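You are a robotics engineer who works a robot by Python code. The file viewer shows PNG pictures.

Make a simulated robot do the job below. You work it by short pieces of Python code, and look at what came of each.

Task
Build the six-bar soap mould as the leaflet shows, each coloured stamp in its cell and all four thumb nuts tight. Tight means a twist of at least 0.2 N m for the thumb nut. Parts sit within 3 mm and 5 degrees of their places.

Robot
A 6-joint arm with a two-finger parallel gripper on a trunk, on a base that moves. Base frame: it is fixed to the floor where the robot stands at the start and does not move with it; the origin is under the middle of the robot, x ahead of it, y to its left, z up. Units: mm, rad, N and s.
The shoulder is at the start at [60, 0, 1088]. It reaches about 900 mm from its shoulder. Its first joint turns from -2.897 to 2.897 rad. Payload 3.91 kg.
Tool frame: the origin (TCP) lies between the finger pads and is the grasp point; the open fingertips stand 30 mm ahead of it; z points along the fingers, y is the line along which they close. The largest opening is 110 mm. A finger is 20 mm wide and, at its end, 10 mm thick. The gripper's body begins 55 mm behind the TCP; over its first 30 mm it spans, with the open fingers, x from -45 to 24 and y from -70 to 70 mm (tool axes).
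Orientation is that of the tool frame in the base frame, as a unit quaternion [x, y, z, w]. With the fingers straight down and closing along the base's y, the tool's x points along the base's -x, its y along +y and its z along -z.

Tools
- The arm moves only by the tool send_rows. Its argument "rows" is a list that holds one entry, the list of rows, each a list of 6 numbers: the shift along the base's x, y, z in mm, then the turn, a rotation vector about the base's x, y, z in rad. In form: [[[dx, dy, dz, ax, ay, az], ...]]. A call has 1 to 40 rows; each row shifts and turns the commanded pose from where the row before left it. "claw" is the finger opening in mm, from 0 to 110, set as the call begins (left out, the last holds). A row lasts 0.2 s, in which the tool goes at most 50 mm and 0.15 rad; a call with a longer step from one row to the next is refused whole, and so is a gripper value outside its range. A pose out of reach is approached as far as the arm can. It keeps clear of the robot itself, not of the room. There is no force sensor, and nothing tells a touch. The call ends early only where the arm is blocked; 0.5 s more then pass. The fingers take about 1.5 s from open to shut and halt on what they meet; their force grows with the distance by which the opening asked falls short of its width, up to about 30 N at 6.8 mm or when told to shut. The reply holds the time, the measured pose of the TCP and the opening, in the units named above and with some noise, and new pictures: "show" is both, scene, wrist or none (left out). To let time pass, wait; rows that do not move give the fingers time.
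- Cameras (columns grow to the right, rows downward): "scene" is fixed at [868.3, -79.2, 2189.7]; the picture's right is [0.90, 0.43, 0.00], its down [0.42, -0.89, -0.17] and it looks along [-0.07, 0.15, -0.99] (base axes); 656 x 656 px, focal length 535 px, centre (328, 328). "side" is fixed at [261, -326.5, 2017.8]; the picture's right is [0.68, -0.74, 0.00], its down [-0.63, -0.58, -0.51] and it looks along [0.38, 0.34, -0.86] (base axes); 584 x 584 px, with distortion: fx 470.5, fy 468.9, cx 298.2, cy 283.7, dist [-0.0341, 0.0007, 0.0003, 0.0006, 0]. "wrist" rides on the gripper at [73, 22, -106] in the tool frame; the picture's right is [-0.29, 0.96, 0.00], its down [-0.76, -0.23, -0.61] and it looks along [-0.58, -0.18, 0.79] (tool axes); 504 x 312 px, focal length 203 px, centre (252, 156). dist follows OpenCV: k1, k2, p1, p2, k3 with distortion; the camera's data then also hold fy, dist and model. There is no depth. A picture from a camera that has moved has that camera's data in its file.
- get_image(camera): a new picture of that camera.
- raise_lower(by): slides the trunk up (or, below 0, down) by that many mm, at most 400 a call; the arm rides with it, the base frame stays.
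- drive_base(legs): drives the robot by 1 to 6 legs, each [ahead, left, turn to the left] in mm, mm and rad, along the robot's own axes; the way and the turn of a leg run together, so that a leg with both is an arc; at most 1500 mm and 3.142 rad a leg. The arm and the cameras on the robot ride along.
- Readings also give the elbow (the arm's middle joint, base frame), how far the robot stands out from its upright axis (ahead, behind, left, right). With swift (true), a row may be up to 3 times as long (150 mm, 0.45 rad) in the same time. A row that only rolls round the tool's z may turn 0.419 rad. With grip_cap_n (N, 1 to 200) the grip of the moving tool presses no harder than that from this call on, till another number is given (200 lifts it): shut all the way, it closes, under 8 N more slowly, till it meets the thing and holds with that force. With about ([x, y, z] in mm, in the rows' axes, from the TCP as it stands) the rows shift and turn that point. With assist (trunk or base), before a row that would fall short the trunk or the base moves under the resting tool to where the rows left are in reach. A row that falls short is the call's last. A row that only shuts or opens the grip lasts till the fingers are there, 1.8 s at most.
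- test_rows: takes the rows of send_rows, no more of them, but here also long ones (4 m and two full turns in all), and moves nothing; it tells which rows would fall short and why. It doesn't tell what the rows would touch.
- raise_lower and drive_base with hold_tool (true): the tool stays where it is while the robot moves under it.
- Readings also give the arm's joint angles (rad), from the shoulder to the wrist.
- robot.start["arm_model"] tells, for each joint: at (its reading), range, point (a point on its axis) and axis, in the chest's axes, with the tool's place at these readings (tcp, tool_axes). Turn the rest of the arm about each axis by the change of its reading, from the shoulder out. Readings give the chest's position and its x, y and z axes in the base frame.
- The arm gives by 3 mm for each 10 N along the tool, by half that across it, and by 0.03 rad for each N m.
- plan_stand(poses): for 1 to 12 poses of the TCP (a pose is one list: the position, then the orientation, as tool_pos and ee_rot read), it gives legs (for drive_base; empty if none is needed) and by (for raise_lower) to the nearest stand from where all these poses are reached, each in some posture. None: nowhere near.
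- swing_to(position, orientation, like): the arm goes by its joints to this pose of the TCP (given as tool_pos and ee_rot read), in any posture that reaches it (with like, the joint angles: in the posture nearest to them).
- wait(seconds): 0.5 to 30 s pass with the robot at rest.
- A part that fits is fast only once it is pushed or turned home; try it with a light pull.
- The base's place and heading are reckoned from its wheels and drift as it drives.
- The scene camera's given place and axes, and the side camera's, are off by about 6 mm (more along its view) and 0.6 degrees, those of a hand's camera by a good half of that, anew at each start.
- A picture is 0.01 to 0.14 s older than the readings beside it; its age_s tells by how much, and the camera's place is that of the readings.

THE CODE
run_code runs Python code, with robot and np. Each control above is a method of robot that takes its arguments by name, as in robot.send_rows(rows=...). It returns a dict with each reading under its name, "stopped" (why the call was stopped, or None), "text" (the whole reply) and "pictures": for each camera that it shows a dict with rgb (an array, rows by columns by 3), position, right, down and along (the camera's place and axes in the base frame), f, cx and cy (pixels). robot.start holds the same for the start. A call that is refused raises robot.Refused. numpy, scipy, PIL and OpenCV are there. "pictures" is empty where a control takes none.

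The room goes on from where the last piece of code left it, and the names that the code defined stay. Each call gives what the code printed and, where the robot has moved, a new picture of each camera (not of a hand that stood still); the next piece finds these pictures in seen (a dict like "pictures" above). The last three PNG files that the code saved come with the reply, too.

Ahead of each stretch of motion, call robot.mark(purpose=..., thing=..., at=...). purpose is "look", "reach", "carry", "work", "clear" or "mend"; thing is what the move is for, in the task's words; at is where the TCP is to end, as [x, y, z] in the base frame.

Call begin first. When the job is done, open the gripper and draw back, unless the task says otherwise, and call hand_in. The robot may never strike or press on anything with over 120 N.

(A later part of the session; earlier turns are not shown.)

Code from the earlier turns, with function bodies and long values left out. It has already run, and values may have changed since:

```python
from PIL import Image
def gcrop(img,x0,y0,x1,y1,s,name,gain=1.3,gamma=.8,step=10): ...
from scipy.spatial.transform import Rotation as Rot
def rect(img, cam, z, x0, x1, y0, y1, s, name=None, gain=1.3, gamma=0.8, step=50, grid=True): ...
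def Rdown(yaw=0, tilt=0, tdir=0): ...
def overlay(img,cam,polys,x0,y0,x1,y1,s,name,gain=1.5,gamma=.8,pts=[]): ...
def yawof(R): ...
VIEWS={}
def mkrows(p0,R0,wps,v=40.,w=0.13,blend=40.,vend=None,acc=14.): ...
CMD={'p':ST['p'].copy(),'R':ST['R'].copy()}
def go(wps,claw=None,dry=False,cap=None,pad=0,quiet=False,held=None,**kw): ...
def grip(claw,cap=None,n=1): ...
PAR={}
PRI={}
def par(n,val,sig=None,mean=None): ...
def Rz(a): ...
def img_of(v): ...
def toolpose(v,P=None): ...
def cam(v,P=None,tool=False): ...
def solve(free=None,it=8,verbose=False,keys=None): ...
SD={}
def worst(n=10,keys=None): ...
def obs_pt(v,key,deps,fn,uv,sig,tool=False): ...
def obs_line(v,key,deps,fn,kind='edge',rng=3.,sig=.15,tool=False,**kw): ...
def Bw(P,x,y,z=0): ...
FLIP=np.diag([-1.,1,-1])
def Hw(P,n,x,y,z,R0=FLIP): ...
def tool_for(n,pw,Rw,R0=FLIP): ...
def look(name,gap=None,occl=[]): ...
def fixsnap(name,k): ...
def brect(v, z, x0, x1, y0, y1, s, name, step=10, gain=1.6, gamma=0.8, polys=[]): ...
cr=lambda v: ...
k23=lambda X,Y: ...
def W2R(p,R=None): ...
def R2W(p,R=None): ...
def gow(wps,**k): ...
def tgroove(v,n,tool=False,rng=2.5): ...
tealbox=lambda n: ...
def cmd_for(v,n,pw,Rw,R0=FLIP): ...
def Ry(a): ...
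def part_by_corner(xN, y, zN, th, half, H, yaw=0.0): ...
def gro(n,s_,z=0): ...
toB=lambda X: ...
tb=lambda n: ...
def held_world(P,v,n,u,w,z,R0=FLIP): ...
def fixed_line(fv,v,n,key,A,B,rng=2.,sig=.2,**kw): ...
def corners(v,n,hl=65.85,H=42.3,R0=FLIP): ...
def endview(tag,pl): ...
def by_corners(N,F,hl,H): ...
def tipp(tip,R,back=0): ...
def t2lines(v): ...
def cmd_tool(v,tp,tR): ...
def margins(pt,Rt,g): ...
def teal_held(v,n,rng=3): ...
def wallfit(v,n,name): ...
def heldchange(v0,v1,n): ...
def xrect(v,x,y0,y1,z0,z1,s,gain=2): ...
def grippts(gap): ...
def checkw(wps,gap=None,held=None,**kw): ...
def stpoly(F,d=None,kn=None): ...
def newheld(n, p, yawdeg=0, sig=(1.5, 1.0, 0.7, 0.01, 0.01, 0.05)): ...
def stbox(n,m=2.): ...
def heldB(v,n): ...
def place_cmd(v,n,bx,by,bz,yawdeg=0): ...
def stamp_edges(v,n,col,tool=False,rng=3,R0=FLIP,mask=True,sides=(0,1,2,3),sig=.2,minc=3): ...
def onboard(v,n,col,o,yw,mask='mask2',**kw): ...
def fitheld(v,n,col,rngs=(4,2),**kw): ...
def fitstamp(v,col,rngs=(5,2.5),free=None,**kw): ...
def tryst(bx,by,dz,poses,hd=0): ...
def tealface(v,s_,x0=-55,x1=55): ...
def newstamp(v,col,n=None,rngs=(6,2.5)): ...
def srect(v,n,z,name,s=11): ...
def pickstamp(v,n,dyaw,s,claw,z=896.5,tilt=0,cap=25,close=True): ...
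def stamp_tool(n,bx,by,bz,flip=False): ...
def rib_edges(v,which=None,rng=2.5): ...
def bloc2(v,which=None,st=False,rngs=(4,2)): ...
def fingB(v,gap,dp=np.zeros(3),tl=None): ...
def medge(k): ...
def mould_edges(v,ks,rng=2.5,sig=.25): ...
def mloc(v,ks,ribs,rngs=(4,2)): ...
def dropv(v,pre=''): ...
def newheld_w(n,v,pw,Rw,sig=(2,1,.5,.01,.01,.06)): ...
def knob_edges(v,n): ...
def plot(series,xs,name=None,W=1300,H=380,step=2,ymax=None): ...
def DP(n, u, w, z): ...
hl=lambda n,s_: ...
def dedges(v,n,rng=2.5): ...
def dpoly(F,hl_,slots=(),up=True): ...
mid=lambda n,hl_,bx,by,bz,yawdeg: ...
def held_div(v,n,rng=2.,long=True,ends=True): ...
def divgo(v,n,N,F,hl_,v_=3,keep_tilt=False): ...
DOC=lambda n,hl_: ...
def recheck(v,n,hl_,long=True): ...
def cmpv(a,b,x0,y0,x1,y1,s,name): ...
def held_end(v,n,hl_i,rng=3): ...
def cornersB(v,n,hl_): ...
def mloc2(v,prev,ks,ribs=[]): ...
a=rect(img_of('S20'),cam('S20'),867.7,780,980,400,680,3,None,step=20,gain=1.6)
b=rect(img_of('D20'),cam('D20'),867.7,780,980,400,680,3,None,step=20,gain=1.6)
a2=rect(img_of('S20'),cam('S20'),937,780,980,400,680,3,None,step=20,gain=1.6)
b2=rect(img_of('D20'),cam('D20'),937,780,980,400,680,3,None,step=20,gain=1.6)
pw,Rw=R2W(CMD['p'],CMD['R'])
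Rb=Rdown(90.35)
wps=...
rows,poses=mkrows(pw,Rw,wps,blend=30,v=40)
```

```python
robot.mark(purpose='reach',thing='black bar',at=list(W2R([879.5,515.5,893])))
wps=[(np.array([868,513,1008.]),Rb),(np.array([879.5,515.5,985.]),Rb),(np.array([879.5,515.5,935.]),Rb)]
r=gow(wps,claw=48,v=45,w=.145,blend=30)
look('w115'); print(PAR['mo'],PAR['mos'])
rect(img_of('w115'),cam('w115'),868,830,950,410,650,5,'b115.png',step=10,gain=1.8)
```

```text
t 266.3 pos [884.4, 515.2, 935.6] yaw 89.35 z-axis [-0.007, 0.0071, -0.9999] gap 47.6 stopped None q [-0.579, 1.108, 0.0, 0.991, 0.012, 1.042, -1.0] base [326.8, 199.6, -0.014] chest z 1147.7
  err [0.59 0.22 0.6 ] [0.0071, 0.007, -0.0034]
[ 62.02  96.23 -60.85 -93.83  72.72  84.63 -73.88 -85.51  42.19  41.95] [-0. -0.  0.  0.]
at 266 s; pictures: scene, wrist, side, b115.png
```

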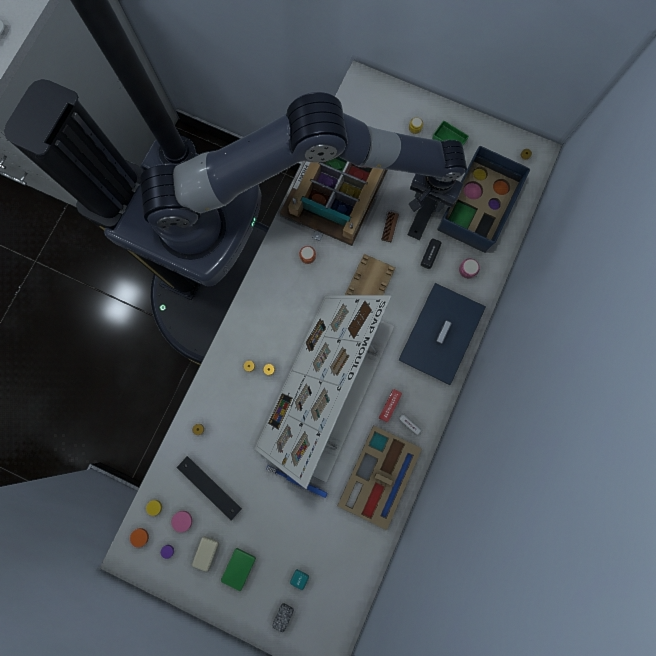

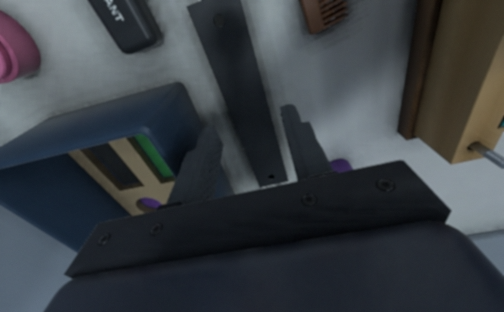

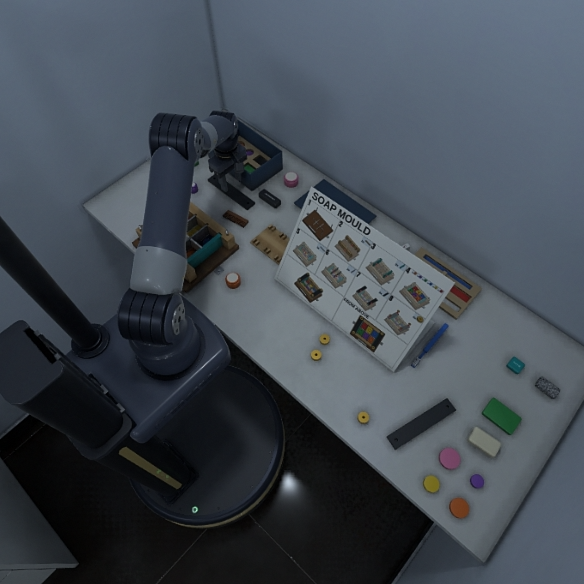

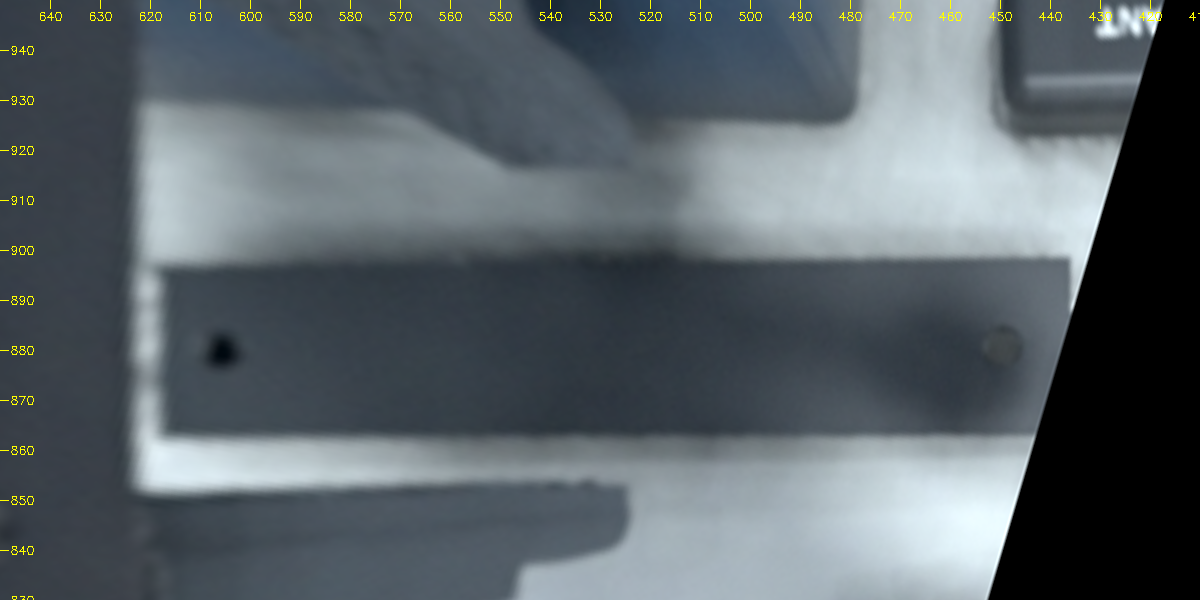

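```python
print(toolpose('w115')[0])
a=gcrop(img_of('w115'),200,0,250,45,14,None,gain=3); b=gcrop(img_of('w115'),245,150,295,195,14,None,gain=3)
Image.fromarray(np.hstack([a,b])).save('h115.png')
```

```text
[879.14 516.02 935.43]
at 266 s; pictures: h115.png
```

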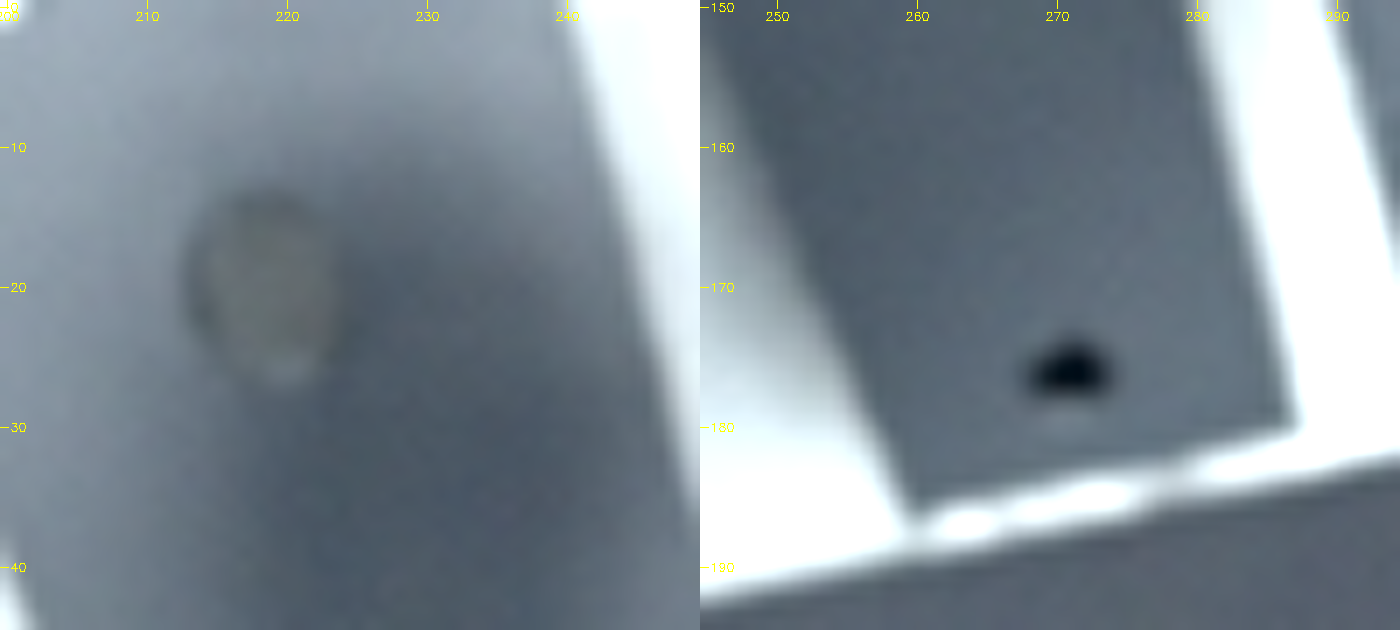

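```python
par('bdim',[91,17.3,7.],[1,1,.4])
def Bp(P,n,u,w,z=0): b=P[n]; return b[:3]+Rz(b[3])@np.array([u,w,z],float)
def bar_edges(v,n,rng=3.):
    b=PAR[n]; c=Rz(-b[3])@(cam(v).p-b[:3]); hl_,hw_,th=PAR['bdim']; out={}
    for s_ in(1,-1):
        zz=1. if s_*c[1]>hw_ else 0.
        for j,(a0,a1) in enumerate(((-86,-30),(-30,30),(30,86))):
            out['L%d%d'%(s_,j)]=obs_line(v,'barL%d%d'%(s_,j),[n,'bdim'],lambda P,s_=s_,zz=zz,a0=a0,a1=a1:(Bp(P,n,a0,s_*P['bdim'][1],-zz*P['bdim'][2]),Bp(P,n,a1,s_*P['bdim'][1],-zz*P['bdim'][2])),rng=rng,sig=.2)
        zz=1. if s_*c[0]>hl_ else 0.
        out['E%d'%s_]=obs_line(v,'barE%d'%s_,[n,'bdim'],lambda P,s_=s_,zz=zz:(Bp(P,n,s_*P['bdim'][0],-14,-zz*P['bdim'][2]),Bp(P,n,s_*P['bdim'][0],14,-zz*P['bdim'][2])),rng=rng,sig=.25)
    return out
par('barA',[880.5,527.6,868,np.radians(90.37)],[5,5,2,.05])
obs_pt('w115','barh0',['barA'],lambda P:Bp(P,'barA',-78,0),(218.7,20.6),.25)
obs_pt('w115','barh1',['barA'],lambda P:Bp(P,'barA',78,0),(271.5,176.6),.25)
for r_ in (3,1.5): print(bar_edges('w115','barA',r_)); solve(free=['barA','bdim'])
print(PAR['barA'],np.degrees(PAR['barA'][3]),SD['barA'],PAR['bdim'],SD['bdim']); worst(8,lambda k:k[0]=='w115')
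def barpoly(n):
    hl_,hw_,th=PAR['bdim']; t=np.linspace(0,2*np.pi,30)
    return [[Bp(PAR,n,a*hl_,b*hw_) for a,b in((1,1),(1,-1),(-1,-1),(-1,1),(1,1))]]+[[Bp(PAR,n,s_*78+3.8*np.cos(x),3.8*np.sin(x)) for x in t] for s_ in(1,-1)]
overlay(img_of('w115'),cam('w115'),barpoly('barA'),160,0,330,200,5,'o115.png',gain=2.2)
```

```text
{'L10': 31, 'L11': 23, 'L12': 15, 'E1': 0, 'L-10': 33, 'L-11': 23, 'L-12': 15, 'E-1': 4}
Traceback (most recent call last):
  File "code24", line 39, in solve
    r=np.atleast_1d(fn(PAR)); w=1/np.sqrt(1+(r/2)**2); cost+=(r*r*w).sum(); nr+=len(r); J=[];ix=[]
                    ~~^^^^^
  File "code24", line 57, in <lambda>
    uv=np.array(uv,float); BLK[v,key]=(camdeps(v,tool)+deps,lambda P:(cam(v,P,tool).proj(fn(P))-uv)/sig)
                                                                                         ~~^^^
  File "code26", line 7, in <lambda>
    return (lambda P:f(P)+[0,0,P['zl'][0]]) if k[0] in 'cl' else f
                     ~^^^
  File "code24", line 114, in f
    p,sx,sy,h,lx,ly=P['bdim']; xf,xb,yl=P['bedge']
    ^^^^^^^^^^^^^^^
ValueError: not enough values to unpack (expected 6, got 3)
at 266 s; pictures: none, as the robot has not moved
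```

```python
import linecache
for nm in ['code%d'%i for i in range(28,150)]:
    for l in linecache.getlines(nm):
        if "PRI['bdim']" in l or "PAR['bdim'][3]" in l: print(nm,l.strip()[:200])
dropv('w115','bar')
par('bdim',[25.5,78,98,67,62,74.25]); PRI['bdim']=(np.array([25.5,78,98,70,62,74.25]),np.array([.05,.05,.05,.5,.2,.3]))
solve(free=['bdim'],verbose=True); print(PAR['bdim'],SD['bdim'])
par('bard',[91,17.3,7.],[1,1,.4])
def bar_edges(v,n,rng=3.):
    b=PAR[n]; c=Rz(-b[3])@(cam(v).p-b[:3]); hl_,hw_,th=PAR['bard']; out={}
    for s_ in(1,-1):
        zz=1. if s_*c[1]>hw_ else 0.
        for j,(a0,a1) in enumerate(((-86,-30),(-30,30),(30,86))):
            out['L%d%d'%(s_,j)]=obs_line(v,'barL%d%d'%(s_,j),[n,'bard'],lambda P,s_=s_,zz=zz,a0=a0,a1=a1:(Bp(P,n,a0,s_*P['bard'][1],-zz*P['bard'][2]),Bp(P,n,a1,s_*P['bard'][1],-zz*P['bard'][2])),rng=rng,sig=.2)
        zz=1. if s_*c[0]>hl_ else 0.
        out['E%d'%s_]=obs_line(v,'barE%d'%s_,[n,'bard'],lambda P,s_=s_,zz=zz:(Bp(P,n,s_*P['bard'][0],-14,-zz*P['bard'][2]),Bp(P,n,s_*P['bard'][0],14,-zz*P['bard'][2])),rng=rng,sig=.25)
    return out
obs_pt('w115','barh0',['barA'],lambda P:Bp(P,'barA',-78,0),(218.7,20.6),.25)
obs_pt('w115','barh1',['barA'],lambda P:Bp(P,'barA',78,0),(271.5,176.6),.25)
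for r_ in (3,1.5): print(bar_edges('w115','barA',r_)); solve(free=['barA','bard'])
print(PAR['barA'],np.degrees(PAR['barA'][3]),SD['barA'],PAR['bard'],SD['bard']); worst(8,lambda k:k[0]=='w115')
def barpoly(n):
    hl_,hw_,th=PAR['bard']; t=np.linspace(0,2*np.pi,30)
    return [[Bp(PAR,n,a*hl_,b*hw_) for a,b in((1,1),(1,-1),(-1,-1),(-1,1),(1,1))]]+[[Bp(PAR,n,s_*78+3.8*np.cos(x),3.8*np.sin(x)) for x in t] for s_ in(1,-1)]
overlay(img_of('w115'),cam('w115'),barpoly('barA'),160,0,330,200,5,'o115.png',gain=2.2)
```

```text
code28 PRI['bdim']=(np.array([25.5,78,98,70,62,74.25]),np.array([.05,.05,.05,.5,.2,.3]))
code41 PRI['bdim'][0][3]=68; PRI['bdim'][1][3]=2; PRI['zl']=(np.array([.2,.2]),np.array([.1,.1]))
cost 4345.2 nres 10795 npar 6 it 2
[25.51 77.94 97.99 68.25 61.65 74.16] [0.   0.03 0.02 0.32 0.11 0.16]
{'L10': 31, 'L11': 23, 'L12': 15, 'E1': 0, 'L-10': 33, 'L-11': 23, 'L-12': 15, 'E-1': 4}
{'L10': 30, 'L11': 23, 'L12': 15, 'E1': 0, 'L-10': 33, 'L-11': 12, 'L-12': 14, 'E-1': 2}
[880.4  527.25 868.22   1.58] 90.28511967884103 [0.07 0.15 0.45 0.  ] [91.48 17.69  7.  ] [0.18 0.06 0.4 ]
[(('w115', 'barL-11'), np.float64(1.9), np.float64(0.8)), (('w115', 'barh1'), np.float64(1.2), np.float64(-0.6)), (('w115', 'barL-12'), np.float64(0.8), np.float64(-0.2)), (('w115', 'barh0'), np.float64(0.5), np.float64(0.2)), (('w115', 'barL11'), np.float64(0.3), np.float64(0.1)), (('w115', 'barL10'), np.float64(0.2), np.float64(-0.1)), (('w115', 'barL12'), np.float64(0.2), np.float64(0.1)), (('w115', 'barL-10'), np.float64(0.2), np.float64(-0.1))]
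at 266 s; pictures: o115.png
```

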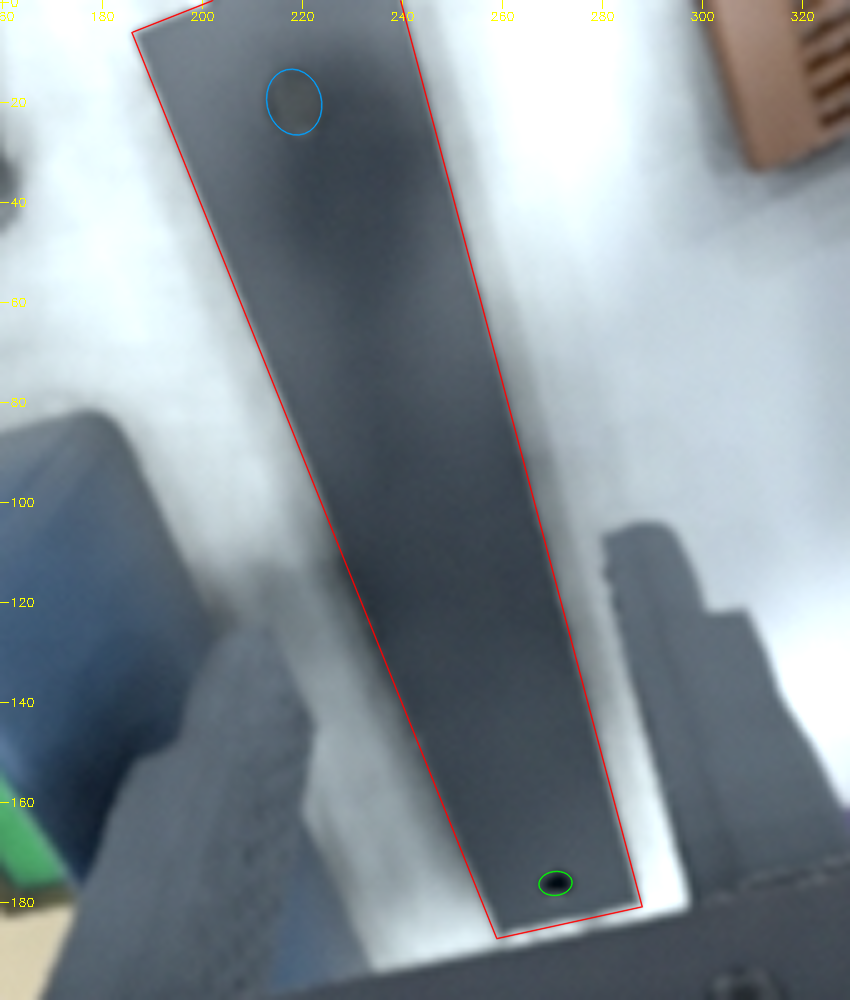

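```python
PRI['bdim'][0][3]=68; PRI['bdim'][1][3]=2; solve(free=['bdim']); print(PAR['bdim'])
tp=Bp(PAR,'barA',-12,0,0); tp[2]=893.0
pt,Rt=toolpose('w115'); p,R=cmd_tool('w115',tp,Rdown(np.degrees(PAR['barA'][3])))
print(p-CMD['p'],Rot.from_matrix(R@CMD['R'].T).as_rotvec())
R=Rot.from_rotvec(0.5*Rot.from_matrix(R@CMD['R'].T).as_rotvec()).as_matrix()@CMD['R']
r=go([(p+[0,0,20],R),(p,R)],v=20,vend=4,blend=8)
look('w116'); print(toolpose('w116')[0])
overlay(img_of('w116'),cam('w116'),barpoly('barA'),150,0,340,200,5,'o116.png',gain=2.2)
```

```text
[25.51 77.95 97.99 66.87 61.65 74.16]
[  1.31  -0.79 -42.43] [-0.01 -0.01  0.  ]
t 267.6 pos [886.7, 515.0, 892.1] yaw 89.35 z-axis [-0.007, 0.0071, -0.9999] gap 47.6 stopped None q [-0.578, 1.19, 0.0, 0.974, 0.012, 0.979, -1.004] base [326.8, 199.6, -0.014] chest z 1147.7
  err [ 1.58  0.81 -0.47] [0.0111, 0.0104, -0.004]
[882.08 515.77 890.88]
at 268 s; pictures: scene, wrist, side, o116.png
```

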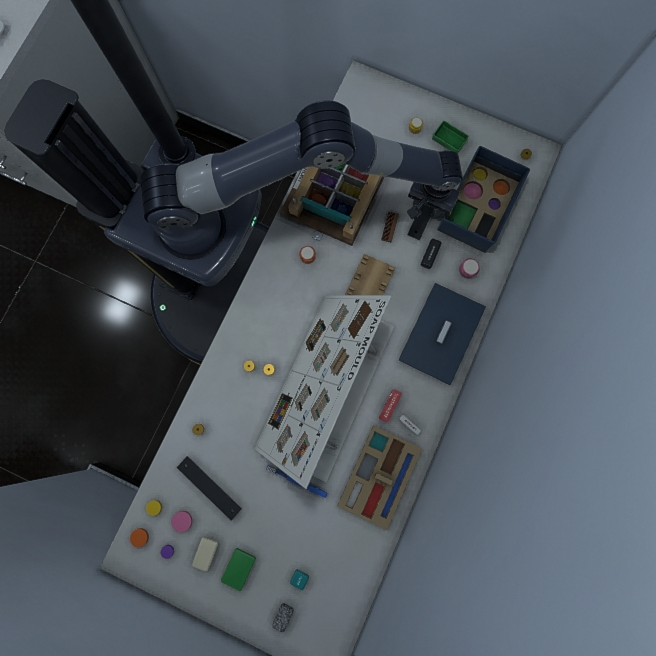

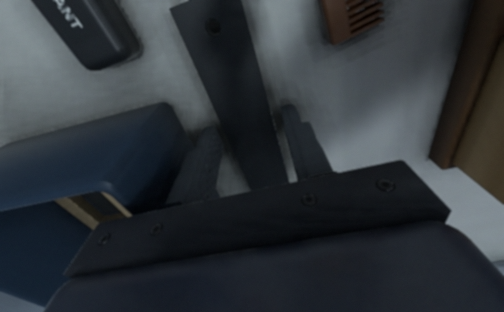

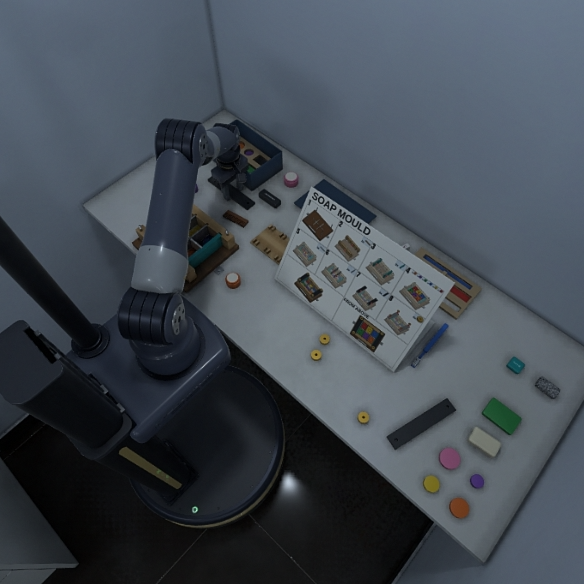

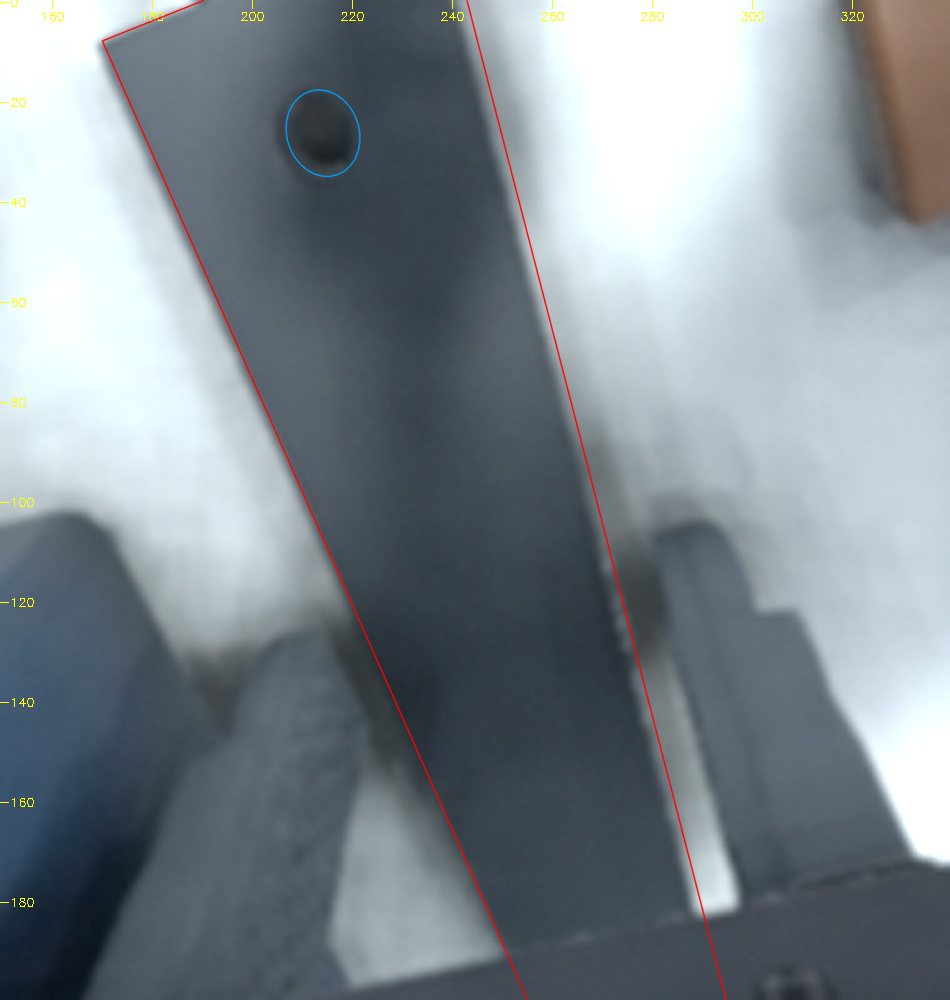

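```python
obs_pt('w116','barh0',['barA'],lambda P:Bp(P,'barA',-78,0),(213.0,25.6),.4)
for r_ in (4,2): print(bar_edges('w116','barA',r_)); solve(free=['dv_w116','bard','barA'])
pt,Rt=toolpose('w116'); print(PAR['dv_w116'],pt,PAR['barA'],PAR['bard']); print(Rz(-PAR['barA'][3])@(pt+Rt@[0,0,30.7]-PAR['barA'][:3])); worst(6,lambda k:k[0]=='w116')
```

```text
{'L10': 39, 'L11': 27, 'L12': 6, 'E1': 0, 'L-10': 41, 'L-11': 15, 'L-12': 4, 'E-1': 3}
{'L10': 38, 'L11': 27, 'L12': 6, 'E1': 0, 'L-10': 41, 'L-11': 11, 'L-12': 4, 'E-1': 3}
[-1.2   0.24  1.21  0.    0.    0.  ] [880.88 515.99 892.09] [880.41 527.12 868.18   1.58] [91.3  17.65  7.  ]
[-10.94  -0.16  -6.8 ]
[(('w116', 'barh0'), np.float64(1.8), np.float64(0.7)), (('w116', 'barL11'), np.float64(0.8), np.float64(0.6)), (('w116', 'barL12'), np.float64(0.6), np.float64(-0.1)), (('w116', 'barL-12'), np.float64(0.6), np.float64(-0.1)), (('w116', 'barL-11'), np.float64(0.5), np.float64(-0.3)), (('w116', 'barL10'), np.float64(0.3), np.float64(-0.2))]
at 268 s; pictures: none, as the robot has not moved
```

```python
grip(0,cap=200)
look('w117'); 
a=gcrop(img_of('w116'),150,0,340,200,4,None,gain=2.2); b=gcrop(img_of('w117'),150,0,340,200,4,None,gain=2.2)
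Image.fromarray(np.hstack([a,b])).save('c117.png')
```

```text
t 268.2 pos [887.0, 515.0, 892.6] yaw 89.35 z-axis [-0.0099, 0.0043, -0.9999] gap 34.9 stopped None q [-0.578, 1.192, 0.0, 0.969, 0.009, 0.986, -1.0] base [326.8, 199.6, -0.014] chest z 1147.8
at 268 s; pictures: scene, wrist, side, c117.png
```

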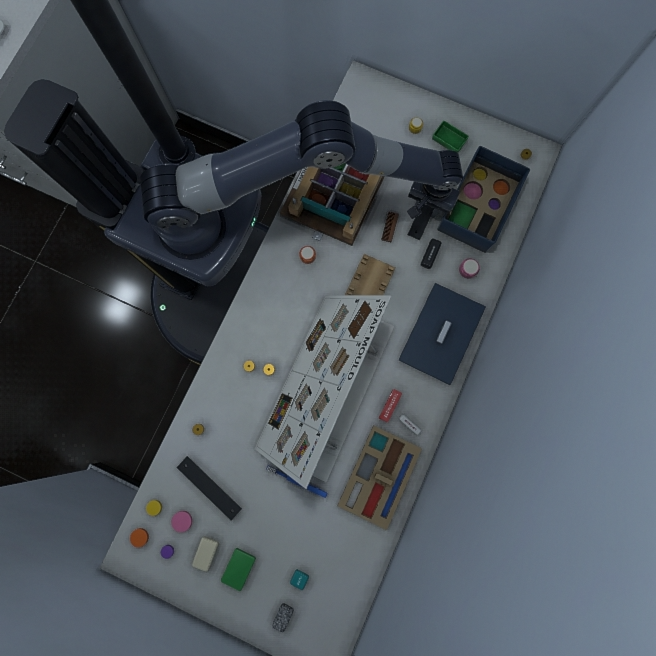

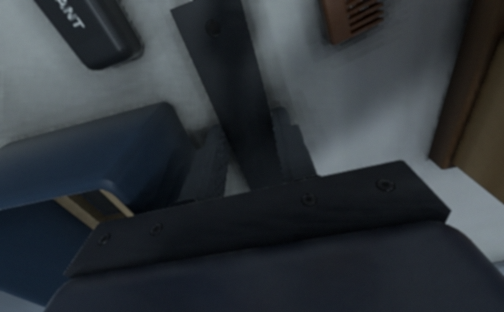

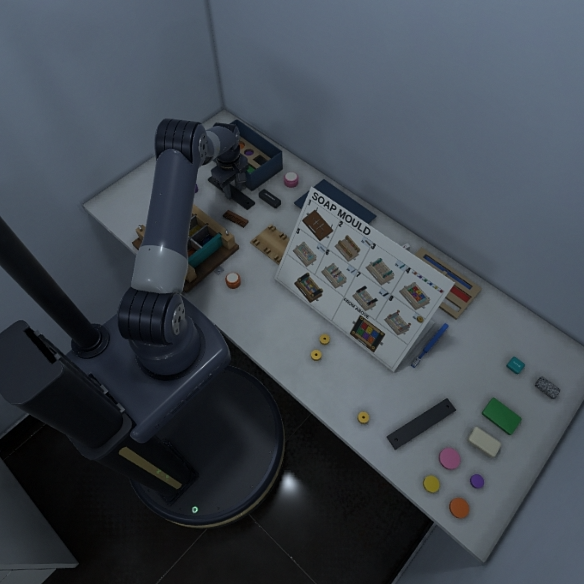

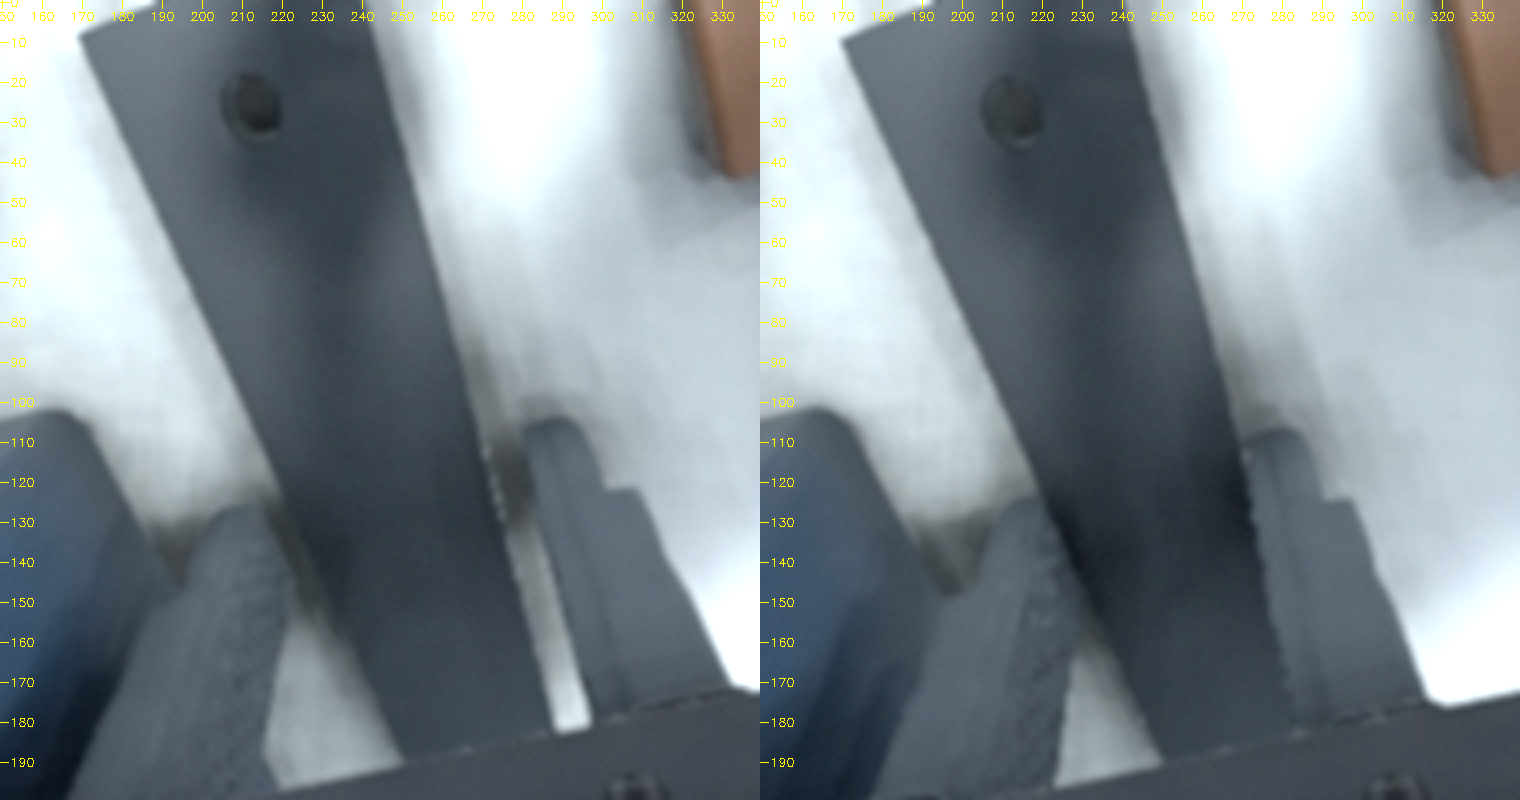

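```python
print(FLIP)
PAR['dv_w117'][:]=PAR['dv_w116']
obs_pt('w117','barh0',['barA'],lambda P:Bp(P,'barA',-78,0),(213.2,27.2),.4)
for r_ in (3,2): bar_edges('w117','barA',r_); solve(free=['dv_w117'])
newheld_w('hA','w117',PAR['barA'][:3],Rz(PAR['barA'][3]),sig=(1,.5,.4,.01,.005,.01))
dropv('w117','bar')
def held_bar(v,n,rng=2.,minc=3.):
    out={}
    for s_ in(1,-1):
        cw=(cam(v,tool=True).p-PAR[n][:3])[1]; zz=1. if s_*cw>PAR['bard'][1] else 0.
        for j,(a0,a1) in enumerate(((-88,-55),(-55,-25),(5,60))):
            out['L%d%d'%(s_,j)]=obs_line(v,'hbL%d%d'%(s_,j),[n,'bard'],lambda P,s_=s_,zz=zz,a0=a0,a1=a1:(Hw(P,n,a0,s_*P['bard'][1],-zz*P['bard'][2]),Hw(P,n,a1,s_*P['bard'][1],-zz*P['bard'][2])),rng=rng,sig=.2,tool=True,mask='mask2',minc=minc)
    out['E']=obs_line(v,'hbE',[n,'bard'],lambda P:(Hw(P,n,-P['bard'][0],-16,0),Hw(P,n,-P['bard'][0],14,0)),rng=rng,sig=.25,tool=True,mask='mask2',minc=minc)
    return out
def hbpoly(n):
    hl_,hw_,th=PAR['bard']; t=np.linspace(0,2*np.pi,30)
    return [[Hw(PAR,n,a*hl_,b*hw_,0) for a,b in((1,1),(1,-1),(-1,-1),(-1,1),(1,1))]]+[[Hw(PAR,n,s_*78+3.8*np.cos(x),3.8*np.sin(x),0) for x in t] for s_ in(1,-1)]
BOC=lambda n:np.array([Hw(PAR,n,u,w,z) for u in(-93,93) for w in(-18.5,18.5) for z in(0,-7)])
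print(held_bar('w117','hA')); obs_pt('w117','hbh',['hA'],lambda P:Hw(P,'hA',-78,0,0),(213.2,27.2),.4,tool=True); solve(free=['hA']); print(PAR['hA'][:3],np.degrees(PAR['hA'][3:]),SD['hA'])
tp,tR=tool_for('hA',Bw(PAR,0,98,67+7+8),Rz(PAR['board'][3])); print(tp,yawof(tR),tR[:,2])
pw,Rw=R2W(CMD['p'],CMD['R'])
wps=[(pw+[0,0,95],Rw),(pw+[-25,5,112],Rw),(tp+[15,-2,14],tR),(tp+[0,0,2.5],tR)]
m,qs=checkw(wps,held=BOC('hA'),blend=30)
rows,poses=mkrows(pw,Rw,wps,blend=30,v=40)
for p,R in poses: Q=BOC('hA')@R.T+p; print(np.round(p,0),round(yawof(R)),np.round([Q[:,0].max(),Q[:,2].min()]))
```

```text
[[-1.  0.  0.]
 [ 0.  1.  0.]
 [ 0.  0. -1.]]
hA [-11.5    0.03  24.4 ] [ 0.5   0.19 -0.05]
{'L10': 22, 'L11': 18, 'L12': 0, 'L-10': 27, 'L-11': 16, 'L-12': 9, 'E': 6}
[-11.54   0.06  24.31] [ 0.62  0.21 -0.05] [0.06 0.11 0.26 0.01 0.   0.  ]
[637.87 565.65 985.36] 0.4718305906833206 [ 0.    0.01 -1.  ]
n 20 ikerr 0.0 arm-leaf 237 grip-leaf 217 back 208 left 208 zmin 874.1 
 q min [-0.98  0.71  0.    0.99 -0.01  0.82 -0.99] 
 q max [-0.58  1.16  0.    1.59  0.01  1.11  0.97] end [-0.98  0.72  0.    1.59  0.    0.82  0.97]
[881. 515. 906.] 90 [900. 874.]
[881. 515. 934.] 90 [900. 902.]
[880. 515. 974.] 90 [899. 941.]
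[ 856.  520. 1001.] 90 [875. 969.]
[ 835.  524. 1004.] 86 [861. 972.]
[ 828.  526. 1004.] 79 [866. 972.]
[ 813.  529. 1003.] 71 [864. 972.]
[ 796.  533. 1003.] 64 [859. 971.]
[ 780.  536. 1003.] 57 [853. 971.]
[ 763.  540. 1002.] 49 [845. 971.]
[ 746.  543. 1002.] 42 [836. 970.]
[ 730.  547. 1001.] 34 [826. 970.]
[ 713.  551. 1001.] 27 [814. 970.]
[ 696.  554. 1000.] 20 [801. 969.]
[ 681.  558. 1000.] 12 [787. 969.]
[ 675.  559. 1000.] 6 [781. 969.]
[670. 560. 999.] 0 [775. 968.]
[653. 563. 997.] 0 [758. 966.]
[644. 565. 993.] 0 [749. 961.]
[638. 566. 988.] 0 [743. 957.]
at 268 s; pictures: none, as the robot has not moved
```

```python
robot.mark(purpose='carry',thing='black bar',at=list(W2R(tp+[0,0,-33])))
tR=Rdown(yawof(tR))
wps=[(pw+[0,0,95],Rw),(pw+[-25,5,112],Rw),(tp+[15,-2,14],tR),(tp+[0,0,2.5],tR)]
r=gow(wps,blend=30,v=40,w=.14,vend=5)
look('w118',occl=[BOC('hA')]); PAR['dv_w118'][:]=[.8,-1.5,-2.5,0,0,.004]
gcrop(img_of('w118'),0,0,504,230,3,'g118.png',gain=1.8,step=20)
```

```text
t 272.9 pos [642.2, 569.3, 988.6] yaw -0.57 z-axis [0.01, 0.0059, -0.9999] gap 35.1 stopped None q [-0.984, 0.719, 0.0, 1.585, -0.005, 0.827, 0.983] base [326.8, 199.6, -0.014] chest z 1147.9
  err [-0.71  0.78  0.74] [0.006, -0.01, -0.0042]
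at 273 s; pictures: scene, wrist, side, g118.png
```

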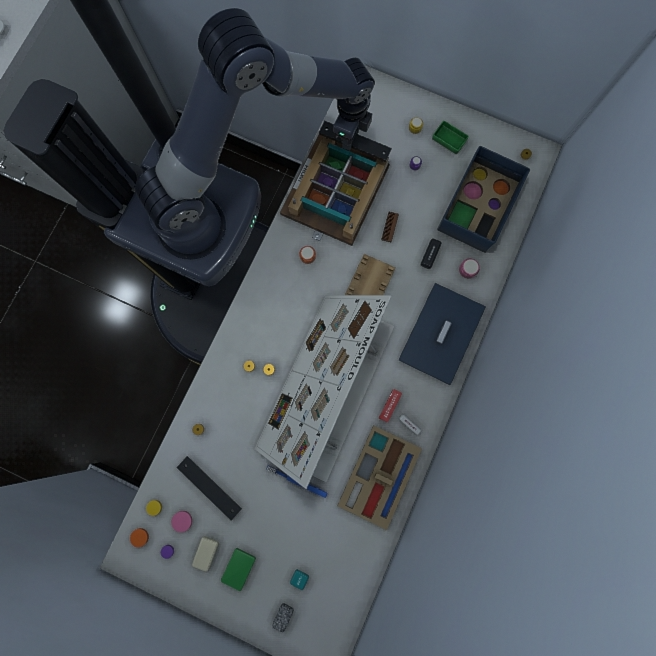

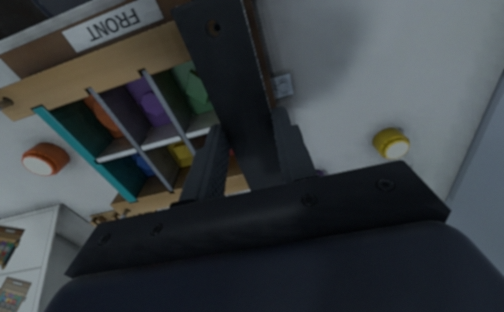

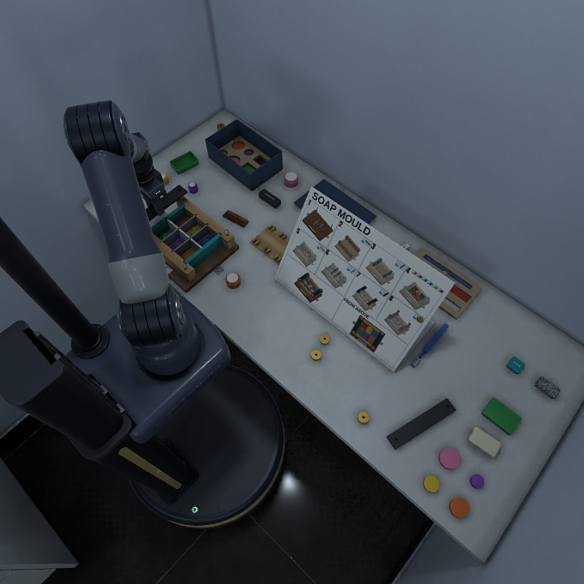

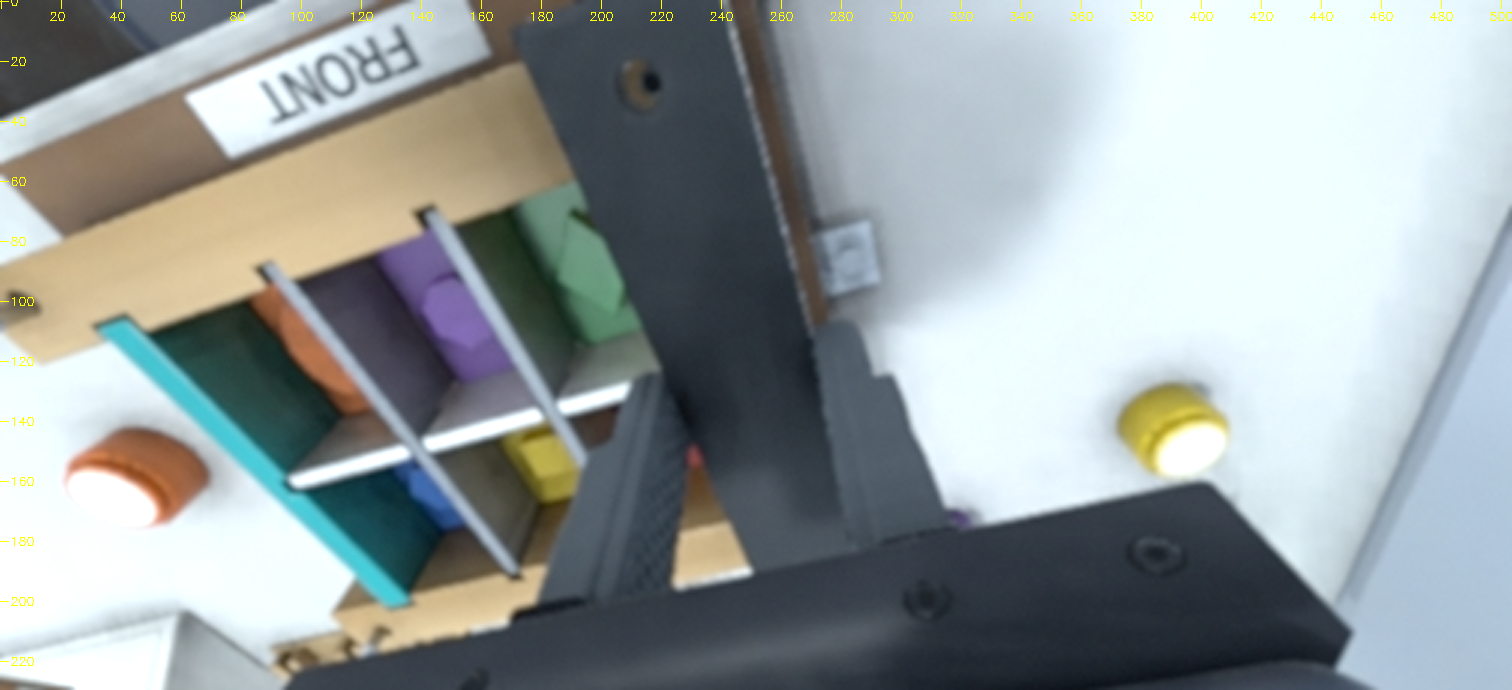

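```python
mloc('w118',['Fi','Bi','Ri','Ro'],[],(5,3,1.5))
print(held_bar('w118','hA')); old=PAR['hA'].copy(); solve(free=['hA'],keys=lambda k:k[0]=='w118'); print(PAR['hA']-old); solve(free=['hA'])
def holesB(v,n):
    F=toB(held_world(PAR,v,n,-78,0,-7)); K=toB(held_world(PAR,v,n,78,0,-7)); print('front hole',F,'back hole',K,'(bottom side)'); return F,K
holesB('w118','hA')
t=np.linspace(0,2*np.pi,30)
studc=lambda sx,sy,z,r=3:[Bw(PAR,sx*78+r*np.cos(x),sy*98+r*np.sin(x),z) for x in t]
overlay(img_of('w118'),cam('w118'),[studc(-1,1,67,2.2),studc(-1,1,42.2,3)],195,5,235,50,18,'o118.png',gain=3)
brect('w118',41,-110,110,-120,130,4,'top118.png',polys=[[(-65,25.2),(66,25.2)],[(-65,-25.8),(66,-25.8)],[(.65,-75),(.65,75)]])
```

```text
{'Fi': 44, 'Bi': 13, 'Ri': 41, 'Ro': 48} 0 [-0.203, -1.0797, -0.0227, -0.0027, 0.0023, 0.0007]
[(('w118', 'mFi2'), np.float64(0.6), np.float64(0.0)), (('w118', 'mRo1'), np.float64(0.5), np.float64(-0.0)), (('w118', 'mBi2'), np.float64(0.5), np.float64(0.4)), (('w118', 'mFi1'), np.float64(0.3), np.float64(-0.1))]
{'L10': 18, 'L11': 18, 'L12': 0, 'L-10': 24, 'L-11': 16, 'L-12': 12, 'E': 0}
[ 0.05 -0.21  0.17 -0.    0.01  0.01]
front hole [-78.06  97.36  77.35] back hole [77.94 96.55 76.43] (bottom side)
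at 273 s; pictures: o118.png, top118.png
```

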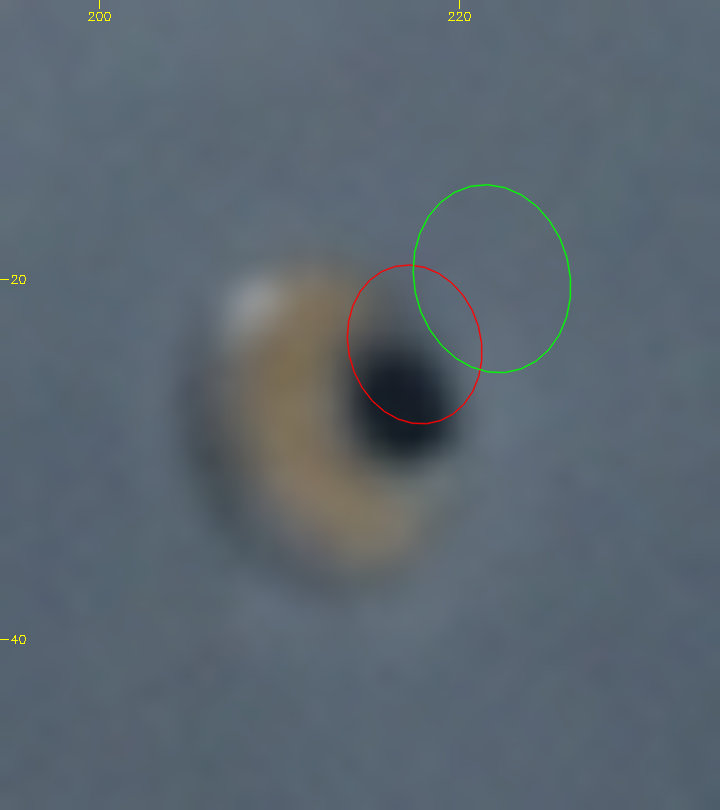

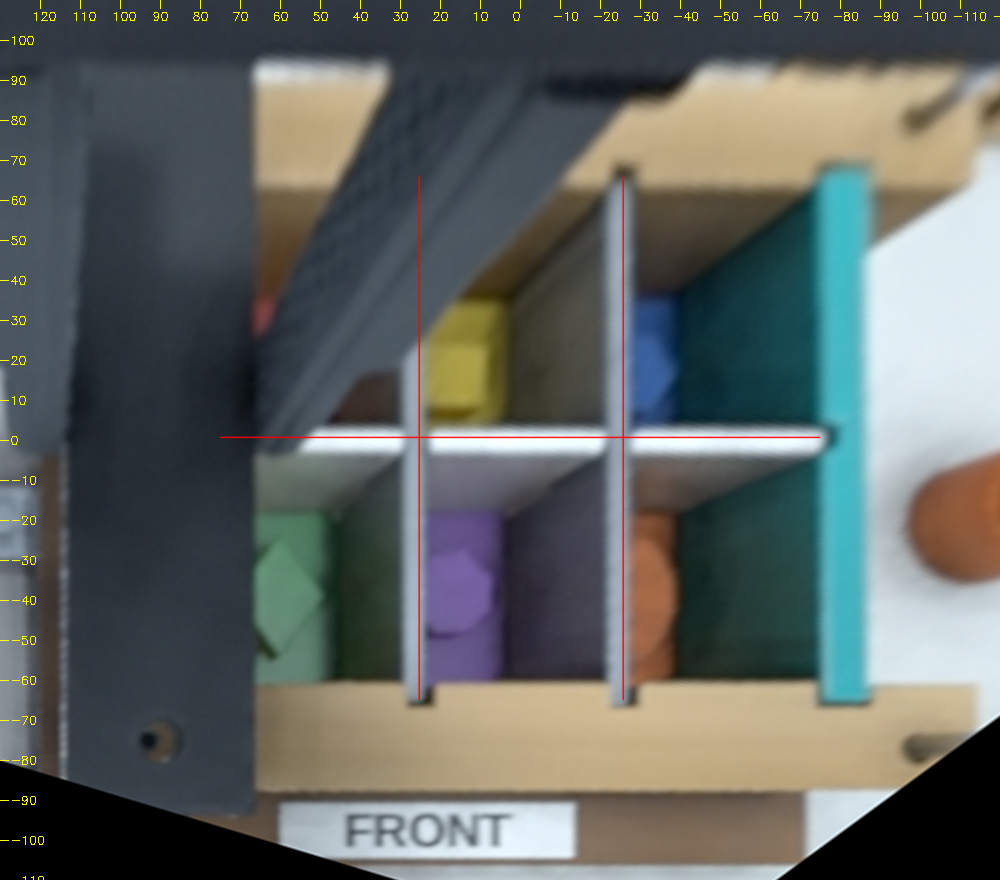

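```python
np.set_printoptions(precision=4,suppress=True)
print(PAR['hA'])
solve(free=['hA'],keys=lambda k:k[0]=='w118'); print(PAR['hA'],SD['hA']); holesB('w118','hA'); worst(8,lambda k:k[0]=='w118' and k[1].startswith('hb'))
solve(free=['hA'],keys=lambda k:k[0]=='w117'); print(PAR['hA']); holesB('w118','hA')
solve(free=['hA']); np.set_printoptions(precision=2,suppress=True)
a=overlay(img_of('w118'),cam('w118',tool=True),hbpoly('hA'),150,0,320,200,5,None,gain=2.2);b=overlay(img_of('w117'),cam('w117',tool=True),hbpoly('hA'),150,0,320,200,5,None,gain=2.2)
Image.fromarray(np.hstack([a,b])).save('c118.png'); print(SD['dv_w118'])
```

```text
[-11.6021  -0.0963  24.6213   0.0111   0.0117   0.0027]
[-11.4935  -0.1499  24.4745   0.0094   0.0164   0.0061] [0.9995 0.1144 0.2707 0.0099 0.0041 0.0016]
front hole [-78.1949  97.5833  77.8573] back hole [77.7907 96.2519 76.21  ] (bottom side)
[(('w118', 'hbL10'), np.float64(2.7), np.float64(-0.9)), (('w118', 'hbL11'), np.float64(2.3), np.float64(0.9)), (('w118', 'hbL-12'), np.float64(0.9), np.float64(-0.5)), (('w118', 'hbL-11'), np.float64(0.8), np.float64(-0.1)), (('w118', 'hbL-10'), np.float64(0.5), np.float64(0.4))]
[-11.5429   0.0635  24.3107   0.0109   0.0036  -0.0008]
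front hole [-78.0634  97.245   77.0285] back hole [77.936  96.9934 77.3679] (bottom side)
[0.16 0.36 0.28 0.   0.   0.  ]
at 273 s; pictures: c118.png
```

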